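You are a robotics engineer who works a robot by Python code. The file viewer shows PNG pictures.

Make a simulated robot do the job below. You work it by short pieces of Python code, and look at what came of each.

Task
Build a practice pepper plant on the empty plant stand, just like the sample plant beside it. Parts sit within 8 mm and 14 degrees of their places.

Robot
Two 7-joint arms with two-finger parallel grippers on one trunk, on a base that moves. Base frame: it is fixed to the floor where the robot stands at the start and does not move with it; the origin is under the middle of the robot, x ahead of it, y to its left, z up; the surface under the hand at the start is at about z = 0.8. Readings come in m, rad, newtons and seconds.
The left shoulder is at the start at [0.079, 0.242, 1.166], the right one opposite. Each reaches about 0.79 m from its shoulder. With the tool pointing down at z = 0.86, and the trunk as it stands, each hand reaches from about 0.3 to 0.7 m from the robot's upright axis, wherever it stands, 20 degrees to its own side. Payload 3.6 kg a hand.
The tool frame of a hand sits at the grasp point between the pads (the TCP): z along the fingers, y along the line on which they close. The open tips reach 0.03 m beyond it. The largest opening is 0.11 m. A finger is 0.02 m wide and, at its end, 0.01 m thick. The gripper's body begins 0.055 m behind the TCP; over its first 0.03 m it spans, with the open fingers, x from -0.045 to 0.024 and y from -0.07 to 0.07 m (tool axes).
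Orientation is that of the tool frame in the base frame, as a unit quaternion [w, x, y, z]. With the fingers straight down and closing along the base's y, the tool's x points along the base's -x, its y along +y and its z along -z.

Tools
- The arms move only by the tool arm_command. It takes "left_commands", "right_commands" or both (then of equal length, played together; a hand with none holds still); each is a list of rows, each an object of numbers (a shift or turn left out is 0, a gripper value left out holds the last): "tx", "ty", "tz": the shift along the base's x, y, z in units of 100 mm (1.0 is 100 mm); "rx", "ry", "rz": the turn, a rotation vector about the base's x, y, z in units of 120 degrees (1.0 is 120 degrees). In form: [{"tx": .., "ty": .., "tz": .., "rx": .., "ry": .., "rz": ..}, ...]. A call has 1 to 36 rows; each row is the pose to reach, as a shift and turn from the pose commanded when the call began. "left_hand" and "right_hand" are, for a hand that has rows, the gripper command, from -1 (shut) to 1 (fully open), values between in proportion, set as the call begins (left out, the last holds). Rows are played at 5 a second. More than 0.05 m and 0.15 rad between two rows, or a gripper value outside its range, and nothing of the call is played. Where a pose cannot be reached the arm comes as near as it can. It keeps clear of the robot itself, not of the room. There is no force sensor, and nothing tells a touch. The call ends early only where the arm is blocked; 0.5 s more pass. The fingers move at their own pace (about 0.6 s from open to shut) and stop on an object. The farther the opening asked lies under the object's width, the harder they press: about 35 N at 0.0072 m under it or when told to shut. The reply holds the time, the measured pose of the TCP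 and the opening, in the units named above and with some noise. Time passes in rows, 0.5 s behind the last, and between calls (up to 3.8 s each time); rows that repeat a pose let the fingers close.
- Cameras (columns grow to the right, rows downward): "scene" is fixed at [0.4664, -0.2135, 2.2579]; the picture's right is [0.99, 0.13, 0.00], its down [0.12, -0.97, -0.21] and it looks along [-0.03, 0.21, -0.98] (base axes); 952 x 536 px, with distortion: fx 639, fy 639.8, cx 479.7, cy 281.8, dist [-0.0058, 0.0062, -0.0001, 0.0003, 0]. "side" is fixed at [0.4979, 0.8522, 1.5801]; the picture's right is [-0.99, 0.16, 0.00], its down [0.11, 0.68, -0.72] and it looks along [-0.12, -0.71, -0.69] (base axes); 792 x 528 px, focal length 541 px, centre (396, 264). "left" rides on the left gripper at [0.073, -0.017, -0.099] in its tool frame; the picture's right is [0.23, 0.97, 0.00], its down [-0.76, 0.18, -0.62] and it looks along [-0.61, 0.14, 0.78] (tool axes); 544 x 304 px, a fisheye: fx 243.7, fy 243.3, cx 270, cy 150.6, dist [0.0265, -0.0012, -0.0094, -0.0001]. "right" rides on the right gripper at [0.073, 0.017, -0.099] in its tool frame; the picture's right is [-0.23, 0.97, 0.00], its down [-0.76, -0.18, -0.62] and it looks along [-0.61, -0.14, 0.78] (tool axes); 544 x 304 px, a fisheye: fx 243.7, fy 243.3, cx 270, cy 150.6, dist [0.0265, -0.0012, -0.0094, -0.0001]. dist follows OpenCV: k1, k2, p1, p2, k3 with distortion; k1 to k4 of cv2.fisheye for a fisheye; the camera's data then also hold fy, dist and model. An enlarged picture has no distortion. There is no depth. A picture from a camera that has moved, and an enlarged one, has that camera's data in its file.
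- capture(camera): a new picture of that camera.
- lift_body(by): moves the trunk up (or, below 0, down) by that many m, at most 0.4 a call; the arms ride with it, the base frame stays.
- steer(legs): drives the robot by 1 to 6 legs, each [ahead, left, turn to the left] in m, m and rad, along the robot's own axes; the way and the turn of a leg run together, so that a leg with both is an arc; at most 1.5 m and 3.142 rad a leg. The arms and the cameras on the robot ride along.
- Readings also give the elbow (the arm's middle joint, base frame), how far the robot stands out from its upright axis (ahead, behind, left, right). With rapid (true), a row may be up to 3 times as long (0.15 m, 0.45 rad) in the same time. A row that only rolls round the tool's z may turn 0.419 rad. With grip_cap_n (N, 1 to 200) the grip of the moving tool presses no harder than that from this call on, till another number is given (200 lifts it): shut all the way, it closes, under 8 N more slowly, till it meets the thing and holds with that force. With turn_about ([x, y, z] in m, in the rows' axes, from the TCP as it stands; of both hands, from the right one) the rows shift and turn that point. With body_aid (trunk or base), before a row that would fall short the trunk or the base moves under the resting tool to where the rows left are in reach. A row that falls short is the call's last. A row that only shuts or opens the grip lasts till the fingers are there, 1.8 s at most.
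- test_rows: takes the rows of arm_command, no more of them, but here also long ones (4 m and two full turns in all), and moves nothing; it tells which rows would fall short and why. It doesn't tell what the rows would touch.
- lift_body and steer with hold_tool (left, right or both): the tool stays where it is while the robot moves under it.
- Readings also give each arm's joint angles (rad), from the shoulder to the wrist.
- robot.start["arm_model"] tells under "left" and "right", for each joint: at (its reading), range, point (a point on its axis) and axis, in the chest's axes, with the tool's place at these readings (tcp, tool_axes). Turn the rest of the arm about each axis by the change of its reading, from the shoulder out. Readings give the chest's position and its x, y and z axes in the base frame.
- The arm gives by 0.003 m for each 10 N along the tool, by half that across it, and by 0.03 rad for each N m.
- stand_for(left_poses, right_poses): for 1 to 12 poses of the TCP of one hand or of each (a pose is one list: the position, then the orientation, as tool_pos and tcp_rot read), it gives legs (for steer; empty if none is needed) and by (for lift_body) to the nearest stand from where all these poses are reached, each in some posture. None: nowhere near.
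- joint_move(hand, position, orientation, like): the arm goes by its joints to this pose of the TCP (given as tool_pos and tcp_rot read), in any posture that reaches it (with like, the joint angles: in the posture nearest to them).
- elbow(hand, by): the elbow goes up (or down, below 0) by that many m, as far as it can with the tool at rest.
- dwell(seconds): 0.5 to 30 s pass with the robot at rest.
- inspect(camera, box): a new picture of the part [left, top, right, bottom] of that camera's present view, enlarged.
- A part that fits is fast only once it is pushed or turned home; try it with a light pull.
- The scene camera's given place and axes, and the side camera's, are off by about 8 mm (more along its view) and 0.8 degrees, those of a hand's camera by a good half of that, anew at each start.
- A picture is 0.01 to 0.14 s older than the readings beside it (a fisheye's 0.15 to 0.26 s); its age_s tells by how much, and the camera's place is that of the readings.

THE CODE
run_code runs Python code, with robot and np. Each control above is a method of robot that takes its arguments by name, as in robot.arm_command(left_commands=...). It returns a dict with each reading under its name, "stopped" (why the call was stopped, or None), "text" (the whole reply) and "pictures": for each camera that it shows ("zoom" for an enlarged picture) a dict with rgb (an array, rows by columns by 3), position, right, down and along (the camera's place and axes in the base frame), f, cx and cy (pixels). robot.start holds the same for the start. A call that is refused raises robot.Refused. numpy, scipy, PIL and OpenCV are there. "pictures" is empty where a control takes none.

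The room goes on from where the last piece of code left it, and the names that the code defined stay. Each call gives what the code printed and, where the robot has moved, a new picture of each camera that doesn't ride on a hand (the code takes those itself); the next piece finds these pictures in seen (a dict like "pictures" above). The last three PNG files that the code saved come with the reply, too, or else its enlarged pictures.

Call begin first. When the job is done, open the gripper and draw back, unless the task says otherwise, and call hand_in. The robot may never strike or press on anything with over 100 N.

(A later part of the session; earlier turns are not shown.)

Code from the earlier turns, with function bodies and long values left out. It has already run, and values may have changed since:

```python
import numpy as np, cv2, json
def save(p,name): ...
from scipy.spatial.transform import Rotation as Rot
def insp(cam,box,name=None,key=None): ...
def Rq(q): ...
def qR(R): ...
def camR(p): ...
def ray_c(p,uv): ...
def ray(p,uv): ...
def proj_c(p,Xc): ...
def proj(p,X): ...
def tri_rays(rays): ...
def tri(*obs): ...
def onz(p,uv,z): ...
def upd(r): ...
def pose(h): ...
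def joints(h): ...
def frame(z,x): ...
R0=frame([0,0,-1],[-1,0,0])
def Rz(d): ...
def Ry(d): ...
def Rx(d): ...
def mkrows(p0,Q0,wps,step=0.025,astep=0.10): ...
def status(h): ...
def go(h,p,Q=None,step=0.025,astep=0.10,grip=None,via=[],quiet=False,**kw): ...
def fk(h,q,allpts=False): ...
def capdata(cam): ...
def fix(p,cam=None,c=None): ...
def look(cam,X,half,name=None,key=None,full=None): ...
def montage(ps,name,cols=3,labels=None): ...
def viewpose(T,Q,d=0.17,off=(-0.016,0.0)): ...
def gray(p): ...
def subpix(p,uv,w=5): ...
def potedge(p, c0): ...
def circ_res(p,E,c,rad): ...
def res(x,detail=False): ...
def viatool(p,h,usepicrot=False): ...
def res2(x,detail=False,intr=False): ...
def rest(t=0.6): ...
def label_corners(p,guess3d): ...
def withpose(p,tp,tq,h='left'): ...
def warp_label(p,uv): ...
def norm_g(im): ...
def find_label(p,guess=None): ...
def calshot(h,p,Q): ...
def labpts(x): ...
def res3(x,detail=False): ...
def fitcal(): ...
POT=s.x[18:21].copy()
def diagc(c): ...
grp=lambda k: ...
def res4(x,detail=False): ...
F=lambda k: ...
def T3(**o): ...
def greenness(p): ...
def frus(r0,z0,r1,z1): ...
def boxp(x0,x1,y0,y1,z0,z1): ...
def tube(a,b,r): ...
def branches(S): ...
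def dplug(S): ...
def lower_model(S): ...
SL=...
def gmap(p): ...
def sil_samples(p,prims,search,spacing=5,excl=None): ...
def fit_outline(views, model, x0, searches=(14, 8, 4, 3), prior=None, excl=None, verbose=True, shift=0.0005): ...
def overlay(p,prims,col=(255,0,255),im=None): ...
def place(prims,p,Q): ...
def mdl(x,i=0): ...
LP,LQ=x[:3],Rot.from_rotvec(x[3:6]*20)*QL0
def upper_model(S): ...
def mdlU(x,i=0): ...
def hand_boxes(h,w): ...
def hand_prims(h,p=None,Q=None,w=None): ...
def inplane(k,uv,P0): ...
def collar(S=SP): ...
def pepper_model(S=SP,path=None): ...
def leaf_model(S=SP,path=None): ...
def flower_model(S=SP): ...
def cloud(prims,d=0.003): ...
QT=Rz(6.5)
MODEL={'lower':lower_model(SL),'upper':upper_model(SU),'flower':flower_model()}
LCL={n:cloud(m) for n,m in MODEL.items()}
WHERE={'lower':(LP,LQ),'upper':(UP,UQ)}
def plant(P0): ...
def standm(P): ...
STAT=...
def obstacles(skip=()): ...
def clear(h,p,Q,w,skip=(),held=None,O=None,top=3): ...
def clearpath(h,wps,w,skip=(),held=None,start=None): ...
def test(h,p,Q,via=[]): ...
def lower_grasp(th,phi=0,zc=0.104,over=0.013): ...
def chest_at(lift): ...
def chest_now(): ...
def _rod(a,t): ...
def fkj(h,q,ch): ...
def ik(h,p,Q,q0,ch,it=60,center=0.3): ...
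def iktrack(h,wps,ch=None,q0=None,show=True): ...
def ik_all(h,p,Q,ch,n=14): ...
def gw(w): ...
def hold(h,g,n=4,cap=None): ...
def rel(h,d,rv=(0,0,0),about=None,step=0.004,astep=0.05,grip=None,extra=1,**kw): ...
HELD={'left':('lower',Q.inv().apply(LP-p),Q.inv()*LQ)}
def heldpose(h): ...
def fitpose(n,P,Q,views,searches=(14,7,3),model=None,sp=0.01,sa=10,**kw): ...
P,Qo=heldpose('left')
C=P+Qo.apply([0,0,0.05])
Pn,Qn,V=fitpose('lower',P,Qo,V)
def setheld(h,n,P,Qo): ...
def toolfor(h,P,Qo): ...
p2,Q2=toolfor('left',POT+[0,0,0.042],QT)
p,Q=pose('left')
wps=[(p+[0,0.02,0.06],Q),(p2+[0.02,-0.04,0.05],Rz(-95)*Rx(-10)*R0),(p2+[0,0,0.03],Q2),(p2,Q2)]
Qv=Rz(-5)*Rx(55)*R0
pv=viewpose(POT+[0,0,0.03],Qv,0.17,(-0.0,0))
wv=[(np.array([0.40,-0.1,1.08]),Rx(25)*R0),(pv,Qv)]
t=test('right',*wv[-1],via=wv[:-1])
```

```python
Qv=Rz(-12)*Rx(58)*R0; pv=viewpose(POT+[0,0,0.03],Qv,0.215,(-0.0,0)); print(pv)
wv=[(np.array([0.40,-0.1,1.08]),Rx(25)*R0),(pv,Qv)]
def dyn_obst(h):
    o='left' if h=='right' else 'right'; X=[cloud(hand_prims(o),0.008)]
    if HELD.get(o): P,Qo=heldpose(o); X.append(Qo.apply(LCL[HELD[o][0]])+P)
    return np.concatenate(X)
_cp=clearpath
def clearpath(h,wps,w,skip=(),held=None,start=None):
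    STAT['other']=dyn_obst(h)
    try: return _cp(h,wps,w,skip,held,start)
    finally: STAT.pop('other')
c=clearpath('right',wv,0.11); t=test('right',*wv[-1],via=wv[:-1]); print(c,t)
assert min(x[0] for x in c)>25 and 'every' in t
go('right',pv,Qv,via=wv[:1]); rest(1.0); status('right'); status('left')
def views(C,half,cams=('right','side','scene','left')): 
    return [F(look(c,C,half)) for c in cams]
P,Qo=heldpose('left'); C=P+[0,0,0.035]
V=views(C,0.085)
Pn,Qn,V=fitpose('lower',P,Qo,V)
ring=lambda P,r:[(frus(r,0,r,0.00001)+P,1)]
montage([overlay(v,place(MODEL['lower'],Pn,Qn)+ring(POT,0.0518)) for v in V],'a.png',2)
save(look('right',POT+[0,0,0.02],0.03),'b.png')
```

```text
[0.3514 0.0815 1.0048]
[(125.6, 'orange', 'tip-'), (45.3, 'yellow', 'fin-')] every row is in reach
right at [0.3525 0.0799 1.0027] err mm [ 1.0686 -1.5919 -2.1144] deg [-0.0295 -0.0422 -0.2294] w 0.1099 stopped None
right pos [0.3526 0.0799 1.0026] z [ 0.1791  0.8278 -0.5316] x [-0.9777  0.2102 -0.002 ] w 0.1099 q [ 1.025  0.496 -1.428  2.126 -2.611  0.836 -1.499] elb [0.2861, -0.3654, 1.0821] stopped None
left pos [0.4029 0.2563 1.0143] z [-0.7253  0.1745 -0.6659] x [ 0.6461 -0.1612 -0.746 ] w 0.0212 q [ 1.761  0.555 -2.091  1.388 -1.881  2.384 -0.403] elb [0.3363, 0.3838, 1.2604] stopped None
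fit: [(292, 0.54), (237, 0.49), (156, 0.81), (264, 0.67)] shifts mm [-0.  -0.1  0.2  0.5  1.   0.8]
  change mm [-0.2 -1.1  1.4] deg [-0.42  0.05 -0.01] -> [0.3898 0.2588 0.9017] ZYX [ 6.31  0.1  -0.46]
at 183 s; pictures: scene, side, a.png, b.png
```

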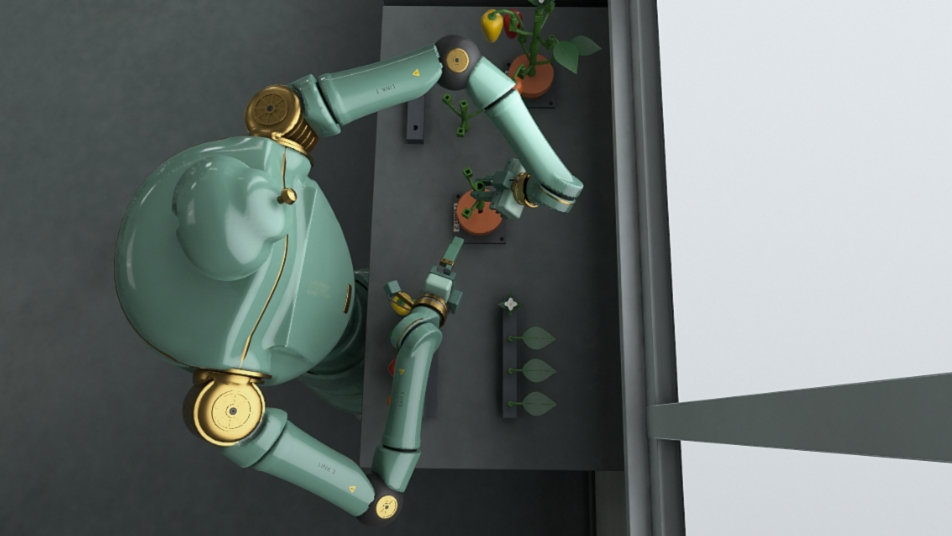

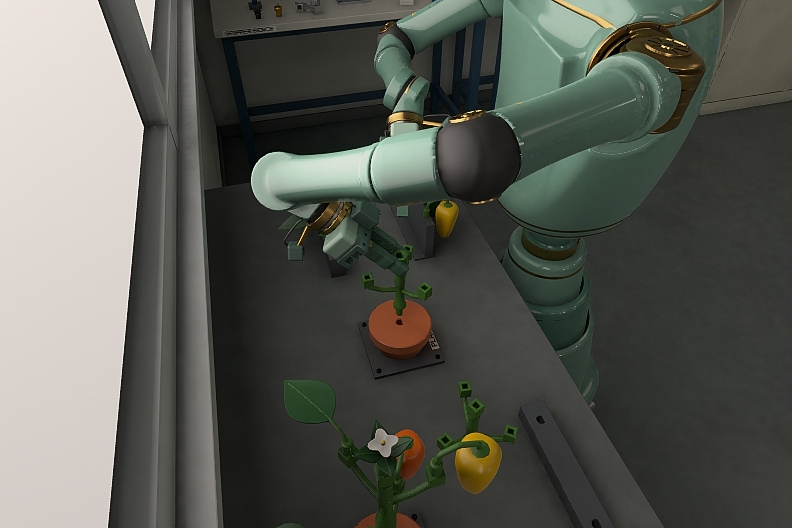

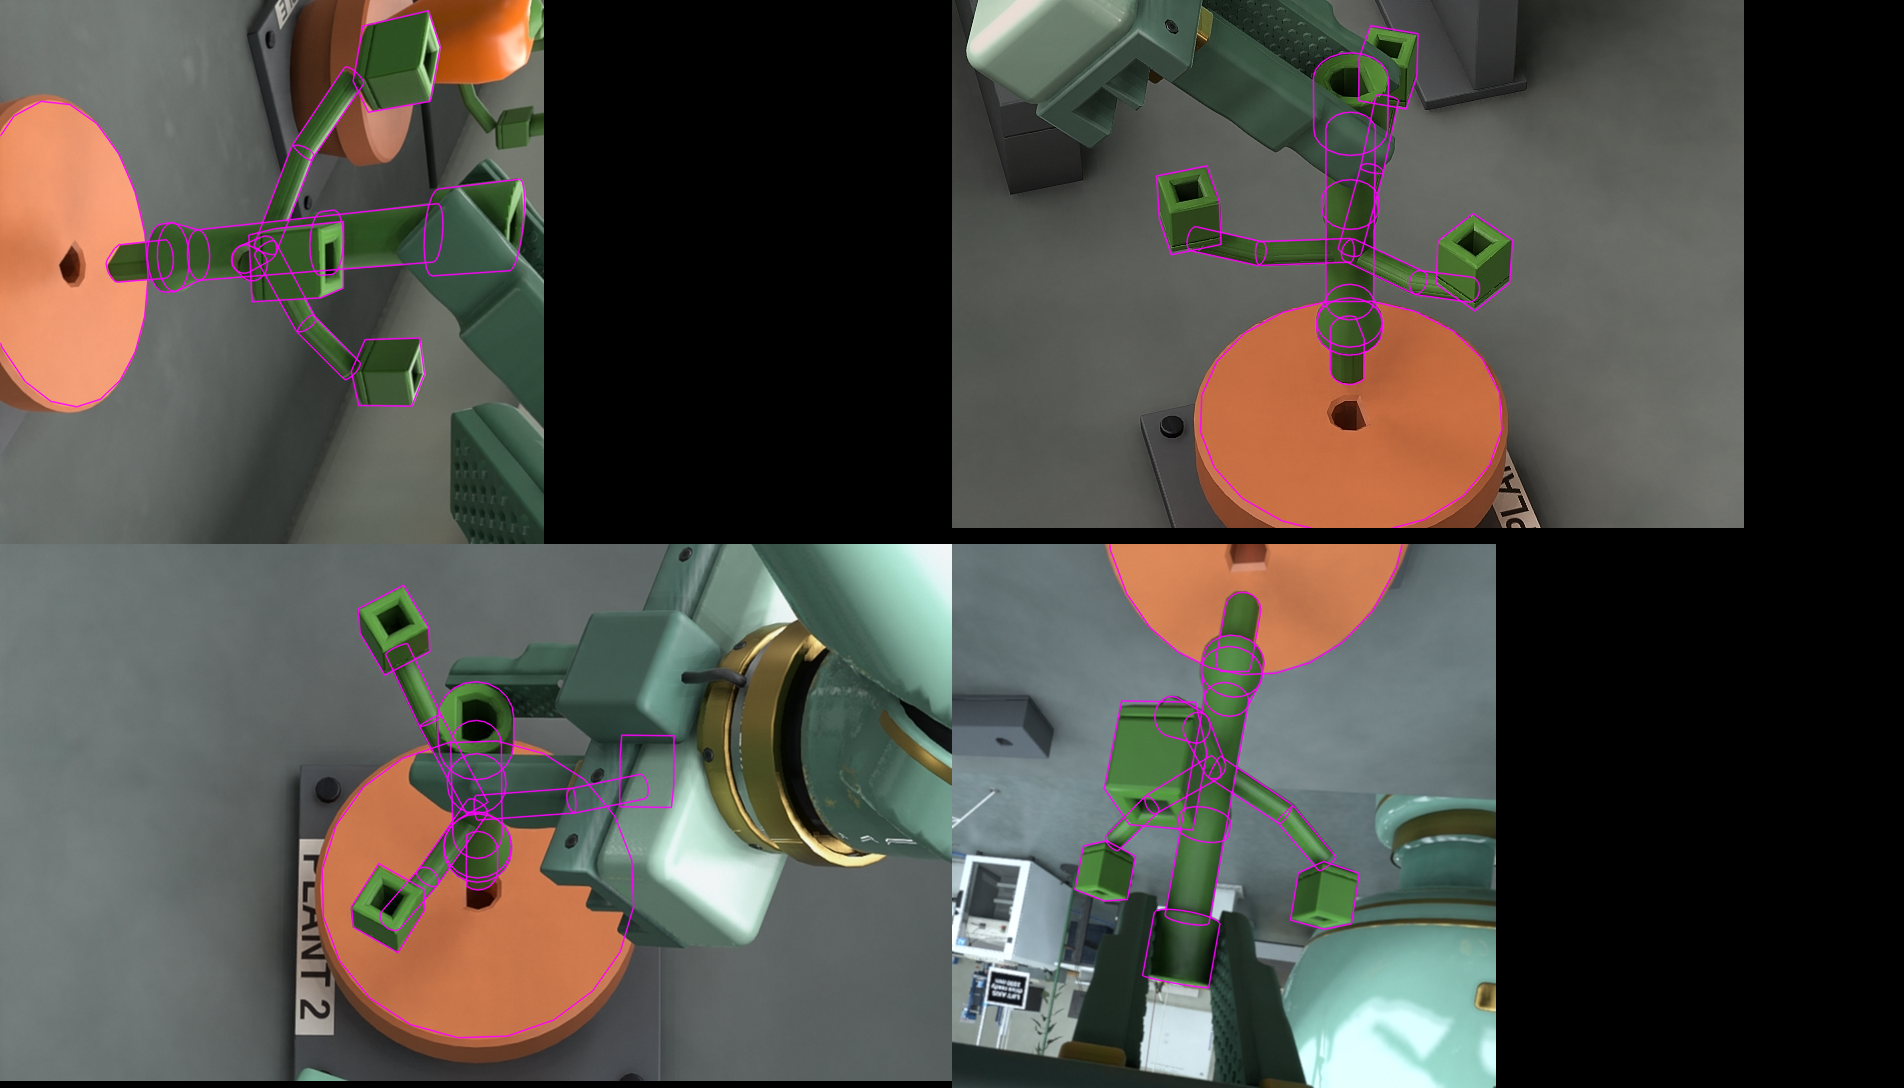

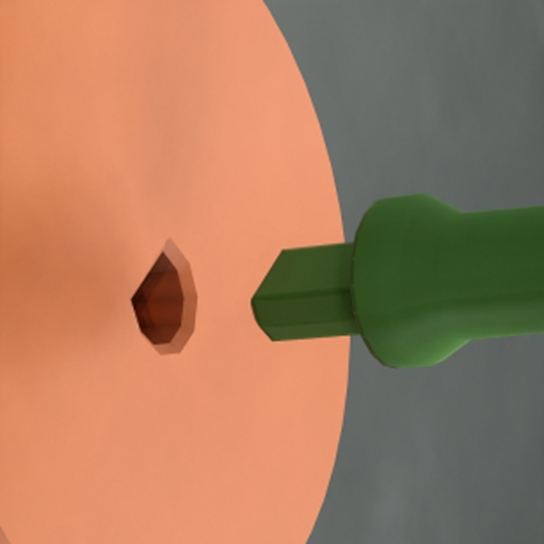

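```python
def correct(h,Pn,Qn,Pt,Qt,**kw):
    rv=np.degrees((Qt*Qn.inv()).as_rotvec()); return rel(h,np.array(Pt)-Pn,rv,about=Pn,**kw)
def measure(h,cams=('right','side','scene','left'),half=0.085,up=0.035,name='a.png',extra=[],searches=(8,4,3)):
    n=HELD[h][0]; P,Qo=heldpose(h); V=views(P+[0,0,up],half,cams); Pn,Qn,V=fitpose(n,P,Qo,V,searches=searches)
    if name: montage([overlay(v,place(MODEL[n],Pn,Qn)+extra) for v in V],name,2)
    return Pn,Qn,V
setheld('left','lower',Pn,Qn)
correct('left',Pn,Qn,POT+[0,0,0.0245],QT); rest(0.8)
Pn,Qn,V=measure('left',name=None); print('off mm',(Pn-POT)*1000)
ims=[]
for c in ['right','side','left']:
    v=F(look(c,POT+[0,0,0.01],0.025)); ims.append(overlay(v,place(MODEL['lower'][:1],Pn,Qn)+place([(dplug(dict(SL,Lp=0.0011,rp=0.0075,flat=-0.0047)),1)],POT+[0,0,0.0005],QT)))
montage(ims,'b.png',3)
```

```text
held lower [75.2  0.2 84.9] [-28.7  44.5 158.8]
left moved mm [ -0.9  -0.3 -13.8] of [ -0.5   0.2 -16.3] turn [0.4 0.1 0.1] at [0.402  0.256  1.0005] w 0.0212 None
fit: [(272, 0.52), (234, 0.58), (156, 0.76), (260, 0.67)] shifts mm [ 0.2 -0.1  0.5  0.2  1.4 -0.2]
  change mm [-0.   0.2 -1.5] deg [ 0.01 -0.11 -0.01] -> [0.3887 0.2595 0.8865] ZYX [ 6.36  0.04 -0.03]
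off mm [-0.5919 -0.3405 25.589 ]
at 186 s; pictures: scene, side
```

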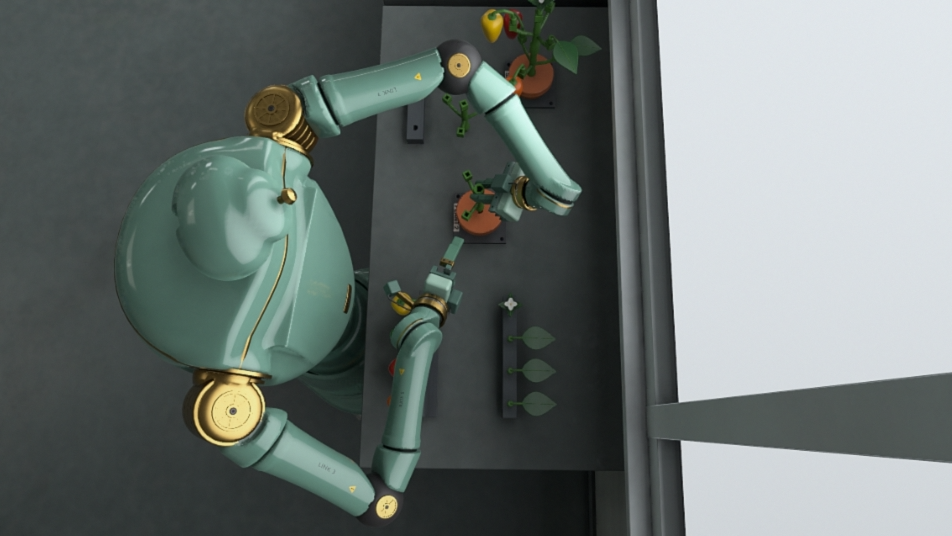

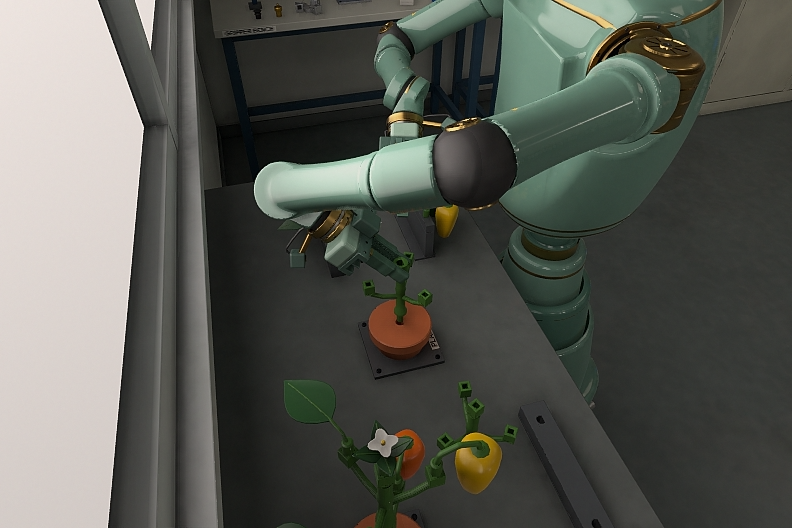

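View /workdir/runs/start0/b.png

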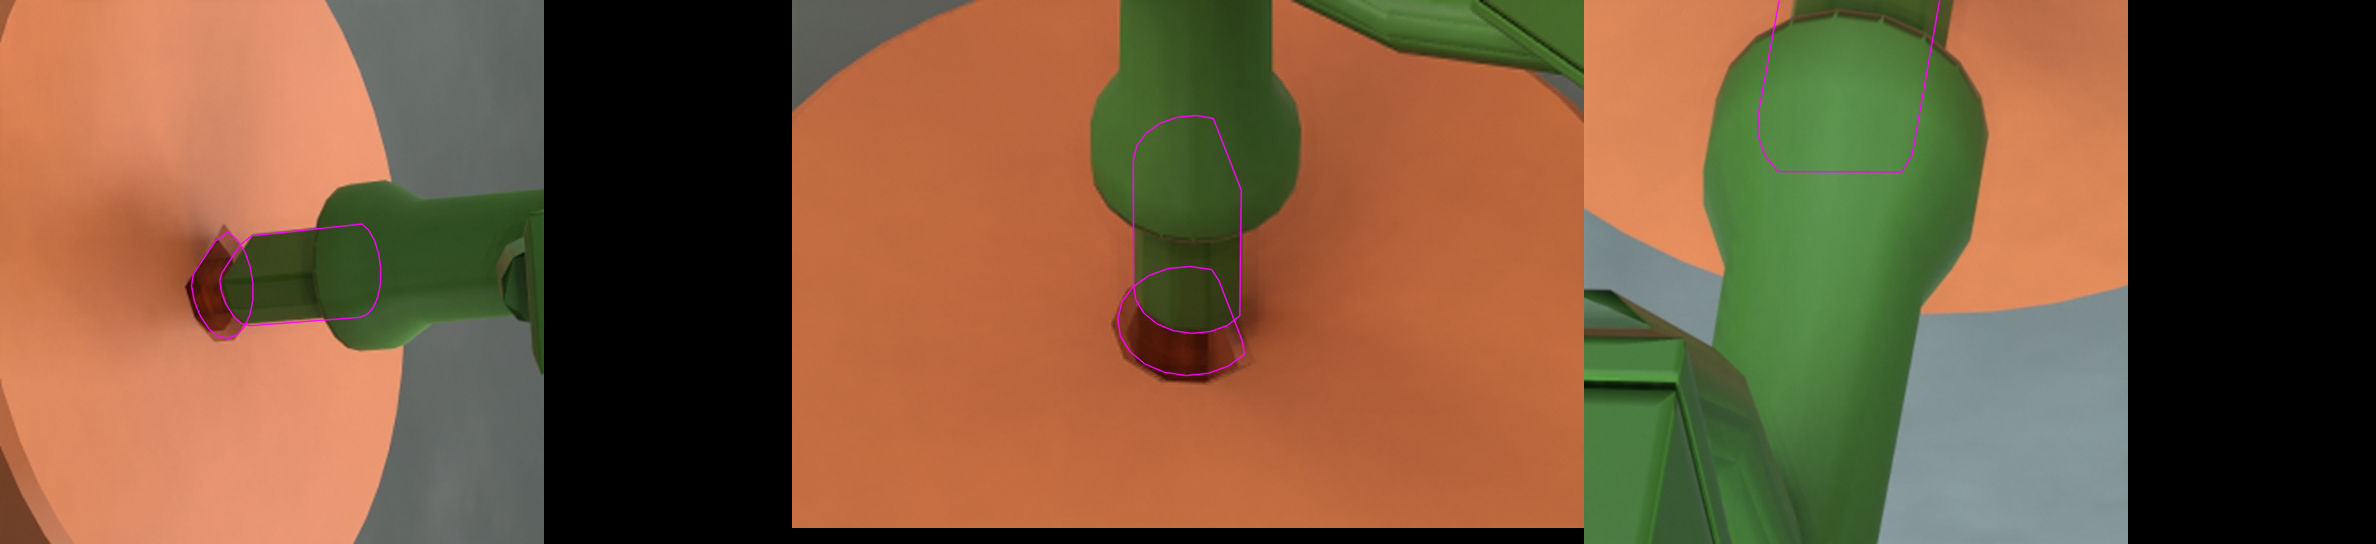

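```python
rel('left',[0.0009,0.0003,0],extra=1); rel('left',[0,0,-0.015],step=0.002); rest(0.6)
Pn,Qn,V=measure('left',name=None); print('off mm',(Pn-POT)*1000)
def closeup(C,half,prims,cams=('right','side'),name='b.png'):
    montage([overlay(F(look(c,C,half)),prims) for c in cams],name,2)
closeup(POT+[0,0,0.01],0.025,place(MODEL['lower'][:2],Pn,Qn))
```

```text
left moved mm [1.  0.9 0.7] of [0.9 0.3 0. ] turn [0. 0. 0.] at [0.4031 0.2569 1.0013] w 0.0212 None
left moved mm [  1.    0.2 -17.1] of [  0.   0. -15.] turn [-0.1  0.2 -0. ] at [0.4041 0.2571 0.9842] w 0.0212 None
fit: [(266, 0.54), (222, 0.69), (150, 0.79), (241, 0.57)] shifts mm [0.1 0.1 0.4 0.4 1.  0.3]
  change mm [-1.  -0.3 -0.1] deg [-0.16 -0.08 -0.04] -> [0.3894 0.26   0.8716] ZYX [ 6.28  0.33 -0.3 ]
off mm [ 0.0128  0.1489 10.6754]
at 189 s; pictures: scene, side, b.png
```

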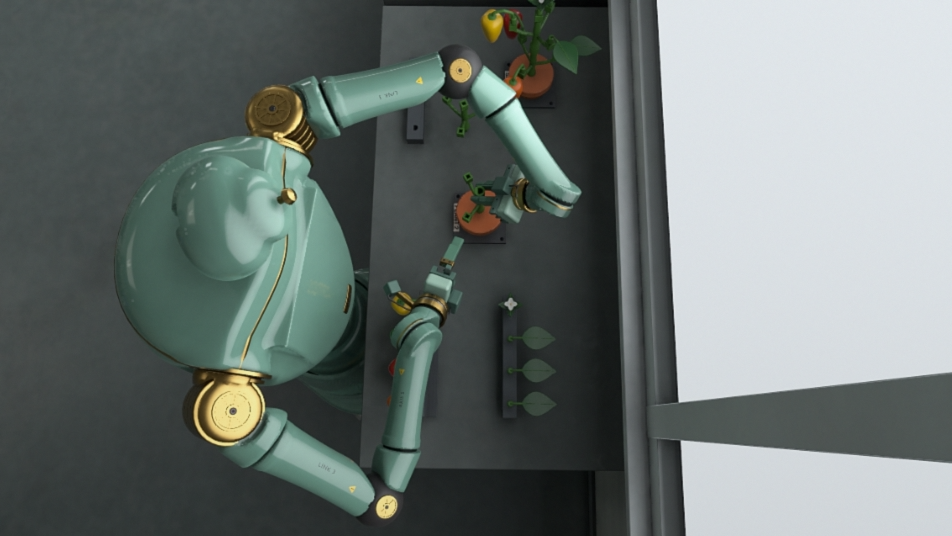

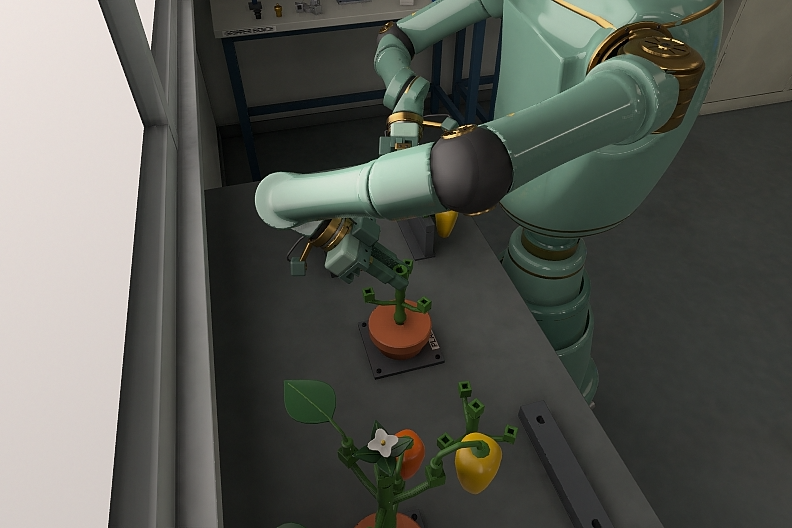

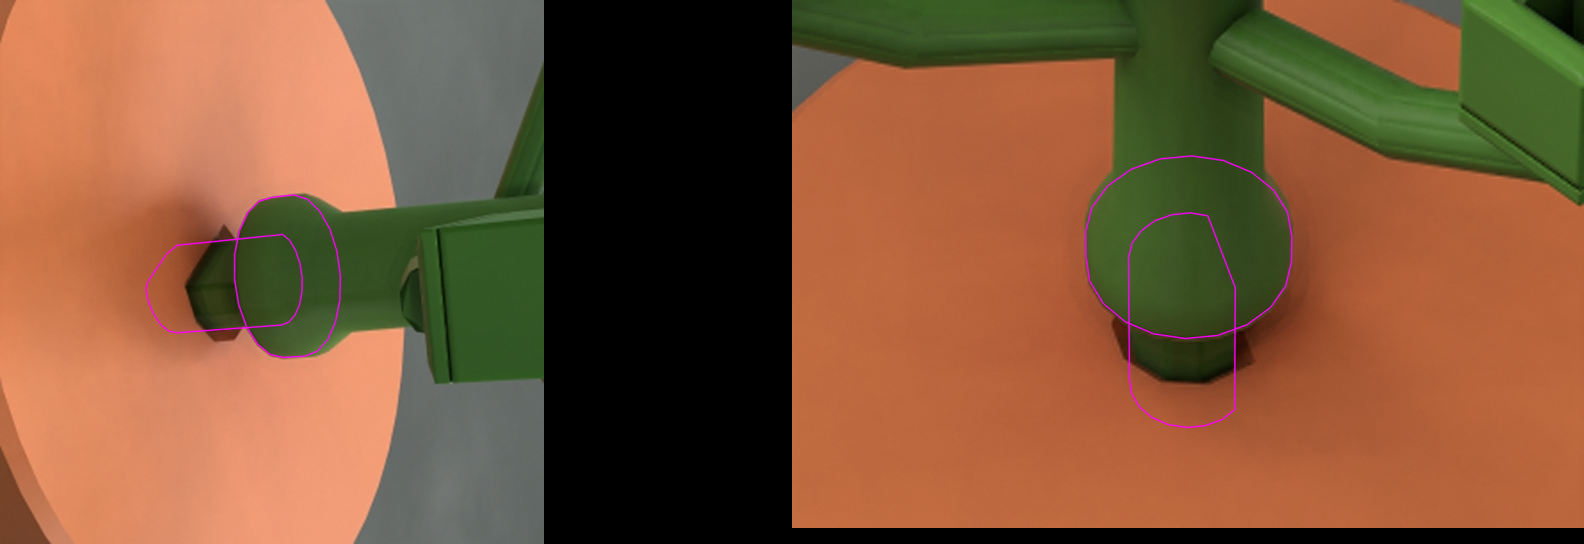

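```python
for d in (0.007,0.002,0.002,0.002):
    rel('left',[0,0,-d],step=0.0015); rest(0.5)
    Pn,Qn,V=measure('left',cams=('right','side','left'),name=None,searches=(6,3)); print('   off mm',(Pn-POT)*1000)
closeup(POT+[0,0,0.01],0.025,[])
```

```text
left moved mm [ 0.5 -0.2 -5.4] of [ 0.  0. -7.] turn [ 0.1 -0.  -0.2] at [0.4046 0.257  0.9788] w 0.0212 None
fit: [(240, 0.34), (224, 0.62), (232, 0.67)] shifts mm [ 0.2 -0.4 -0.5  0.2  1.2 -0.5]
  change mm [-0.8 -0.4 -2.2] deg [ 0.23 -0.75  0.02] -> [0.3901 0.2596 0.864 ] ZYX [ 6.35 -0.38  0.02]
   off mm [ 0.7132 -0.2273  3.1662]
left moved mm [-0.3 -0.7 -2.8] of [ 0.  0. -2.] turn [ 0.1 -0.1 -0.1] at [0.4043 0.2563 0.976 ] w 0.0212 None
fit: [(238, 0.35), (214, 0.59), (231, 0.6)] shifts mm [ 0.2 -0.2 -0.3  0.1  0.4 -0.2]
  change mm [-0.6  0.3 -1.8] deg [ 0.2  -0.79  0.04] -> [0.3902 0.2598 0.8616] ZYX [ 6.32 -0.54  0.05]
   off mm [ 0.8744 -0.0609  0.7309]
left moved mm [-1.5  0.2 -0.8] of [ 0.  0. -2.] turn [-0.1 -0.1  0.1] at [0.4028 0.2564 0.9752] w 0.0212 None
fit: [(247, 0.37), (219, 0.62), (211, 0.54)] shifts mm [ 0.2 -0.3 -0.5  0.8  0.1  0.2]
  change mm [ 0.4  0.1 -2.4] deg [ 0.24 -0.73 -0.07] -> [0.3899 0.2595 0.8602] ZYX [ 6.26 -0.61 -0.04]
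   off mm [ 0.5882 -0.3131 -0.6359]
left moved mm [ 0.  -0.1  0. ] of [ 0.  0. -2.] turn [ 0.   0.2 -0. ] at [0.4028 0.2563 0.9752] w 0.0212 None
fit: [(240, 0.42), (219, 0.67), (197, 0.53)] shifts mm [ 0.1 -0.3 -0.5  0.8  0.2  0.2]
  change mm [ 0.6  0.1 -2.4] deg [ 0.14 -0.85 -0.05] -> [0.3899 0.2594 0.8603] ZYX [ 6.27 -0.57 -0.11]
   off mm [ 0.5519 -0.4418 -0.6007]
at 194 s; pictures: scene, side, b.png
```

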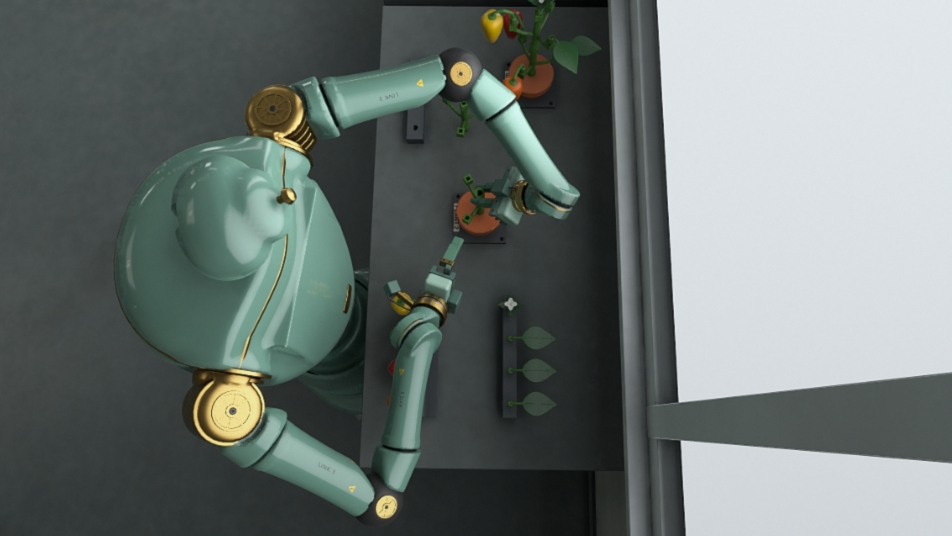

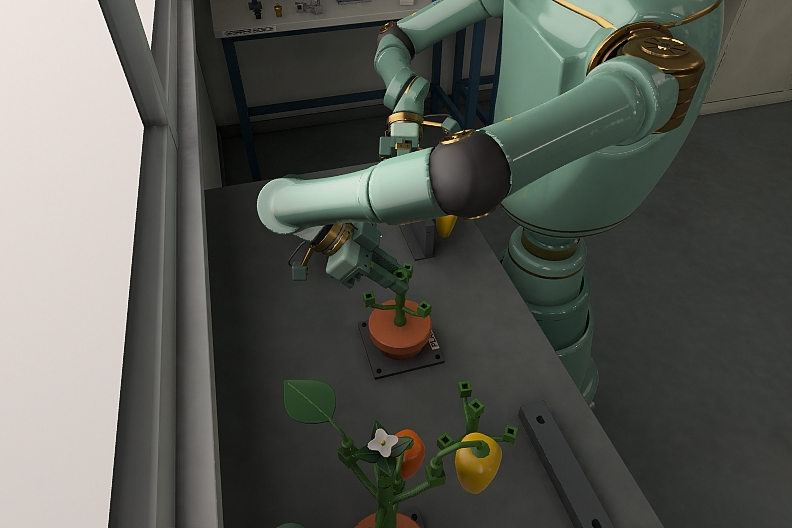

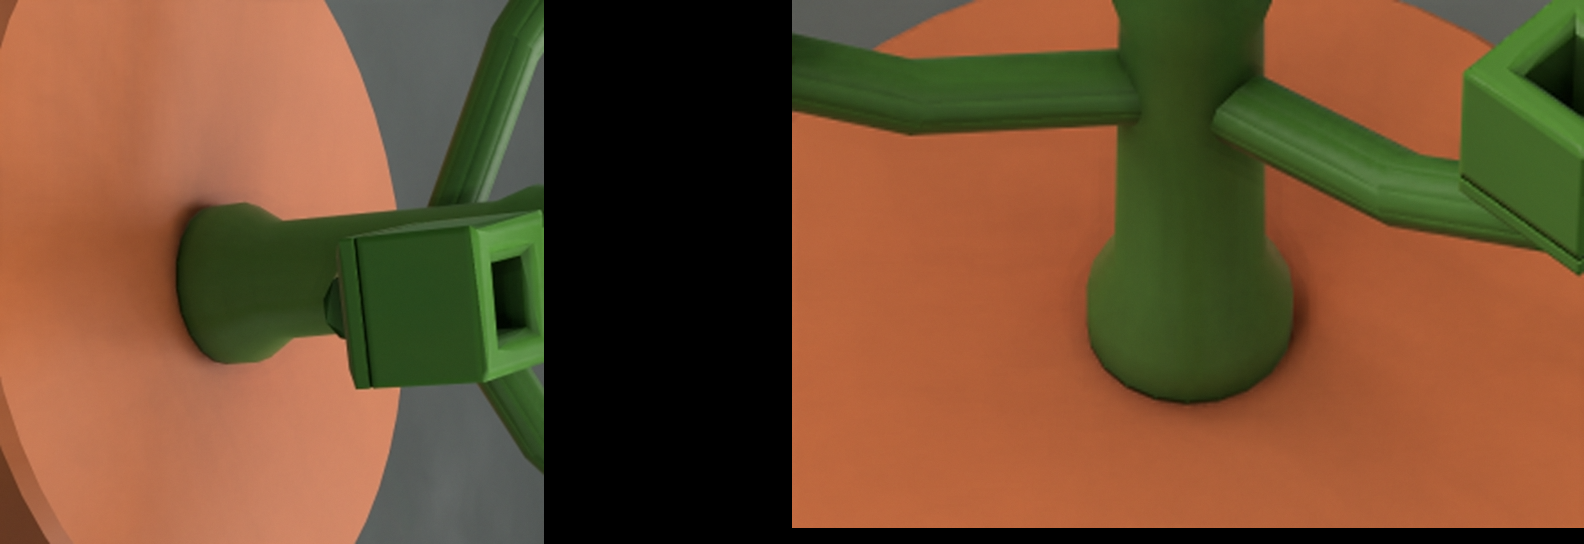

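```python
def m3(h='left',ref=POT,cams=('right','side','left'),**kw):
    Pn,Qn,V=measure(h,cams=cams,name=None,searches=(6,3),**kw); print('   off mm',np.round((Pn-ref)*1000,2)); return Pn,Qn
setheld('left','lower',Pn,Qn)
rel('left',[0,0,-0.003],step=0.001); rest(0.5); m3()
rel('left',[0,0,0.005],step=0.001); rest(0.5); m3()
rel('left',[0,0,0.002],step=0.001); rest(0.5); m3()
```

```text
held lower [77.3  0.  86. ] [-29.1  45.3 158.5]
left moved mm [ 0.1  0.  -0.1] of [ 0.  0. -3.] turn [0. 0. 0.] at [0.4029 0.2563 0.9751] w 0.0212 None
fit: [(248, 0.37), (213, 0.57), (232, 0.58)] shifts mm [ 0.3 -0.2  0.2  0.9 -0.2 -0.1]
  change mm [-0.  -0.3 -0.4] deg [ 0.03 -0.09  0.06] -> [0.39   0.2591 0.8598] ZYX [ 6.33 -0.67 -0.09]
   off mm [ 0.63 -0.73 -1.11]
left moved mm [-0.1  0.1  0.1] of [0. 0. 5.] turn [ 0.  -0.   0.1] at [0.4028 0.2564 0.9752] w 0.0212 None
fit: [(248, 0.38), (213, 0.62), (230, 0.63)] shifts mm [ 0.5 -0.4 -0.6  0.9  0.3  0.3]
  change mm [0.1 0.3 0.1] deg [ 0.18 -0.09 -0.02] -> [0.39   0.2598 0.8604] ZYX [ 6.24 -0.69  0.06]
   off mm [ 0.69 -0.01 -0.48]
left moved mm [0. 0. 0.] of [0. 0. 2.] turn [0. 0. 0.] at [0.4028 0.2564 0.9752] w 0.0212 None
fit: [(249, 0.38), (213, 0.61), (232, 0.62)] shifts mm [ 0.5 -0.4 -0.7  0.8  0.3  0.3]
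  change mm [0.2 0.3 0.1] deg [ 0.12 -0.09 -0.01] -> [0.3901 0.2598 0.8604] ZYX [ 6.26 -0.67 -0.  ]
   off mm [ 0.72 -0.06 -0.49]
at 198 s; pictures: scene, side, 489_zoom.png, 491_zoom.png, 493_zoom.png
```

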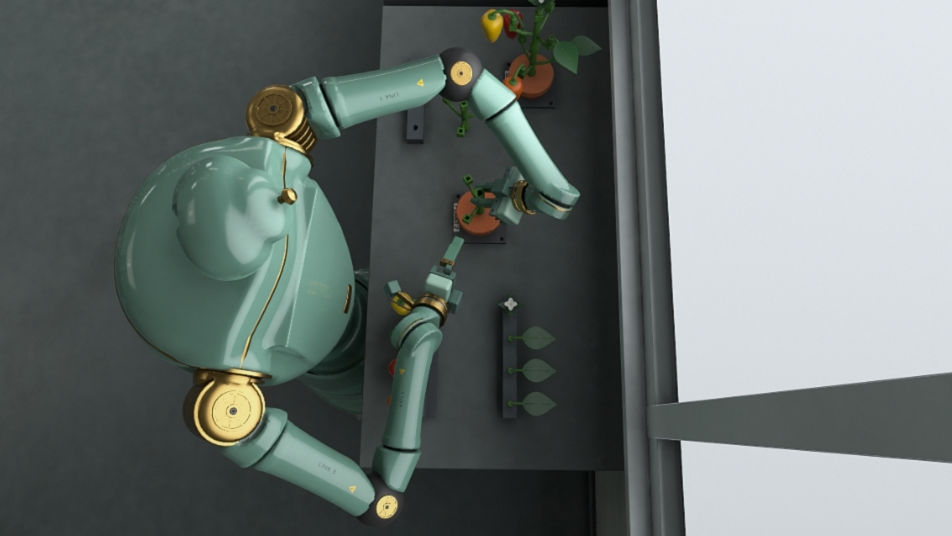

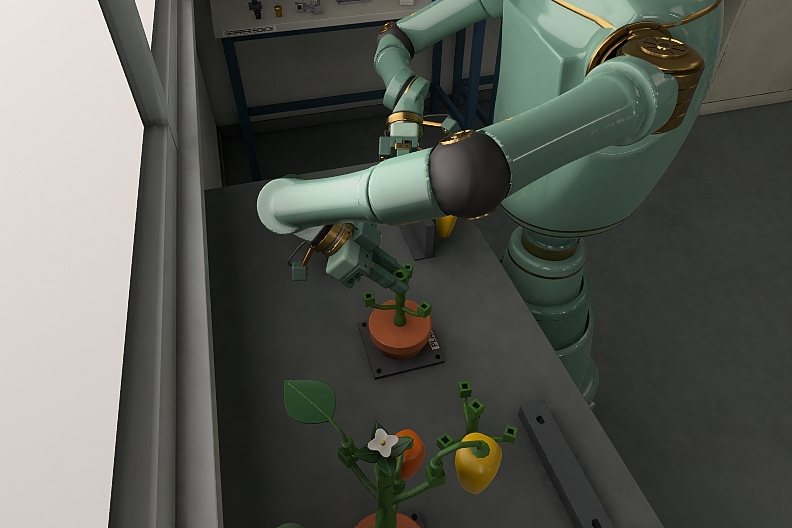

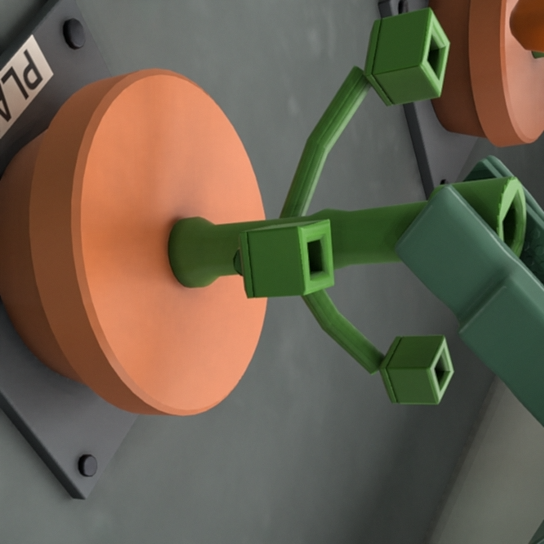

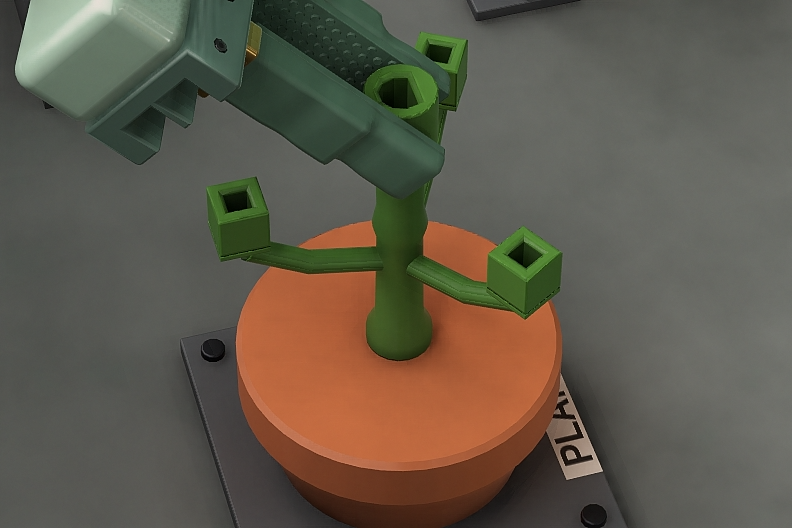

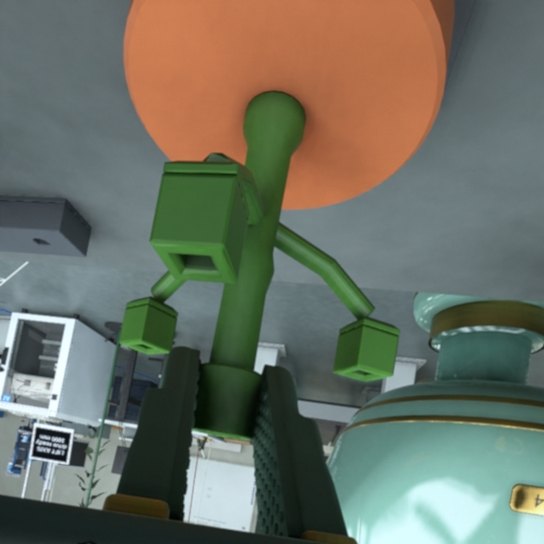

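```python
rel('left',[0,0,0.0015],step=0.001); rest(0.5); Pn,Qn=m3()
rel('left',[0,0,-0.0028],step=0.001)
if Pn[2]-POT[2]<0.0003:
    hold('left',gw(0.045),4); rest(0.5); HELD['left']=None
    V=views(POT+[0,0,0.05],0.085); Pn,Qn,V=fitpose('lower',POT,QT,V,searches=(6,3)); WHERE['lower']=(Pn,Qn)
    montage([overlay(v,place(MODEL['lower'],Pn,Qn)) for v in V],'a.png',2)
```

```text
left moved mm [-0.1  0.1  0. ] of [0.  0.  1.5] turn [0. 0. 0.] at [0.4027 0.2565 0.9752] w 0.0212 None
fit: [(248, 0.34), (213, 0.55), (229, 0.57)] shifts mm [ 0.3 -0.   0.2  0.9 -0.3 -0.3]
  change mm [ 0.1 -0.6 -0.6] deg [-0.02 -0.1   0.06] -> [0.3899 0.259  0.8597] ZYX [ 6.33 -0.67 -0.14]
   off mm [ 0.57 -0.86 -1.22]
left moved mm [ 0.1 -0.1  0. ] of [ 0.   0.  -2.8] turn [ 0.1 -0.  -0. ] at [0.4028 0.2564 0.9752] w 0.0212 None
left width 0.0451 pos [0.4029, 0.2563, 0.9753] None
fit: [(252, 0.49), (204, 0.65), (150, 0.77), (226, 0.72)] shifts mm [0.1 0.2 0.2 0.9 0.6 0.6]
  change mm [ 0.9  0.2 -0.1] deg [ 0.01 -0.68 -0.27] -> [0.3902 0.26   0.8607] ZYX [ 6.24 -0.68 -0.06]
at 202 s; pictures: scene, side, a.png
```

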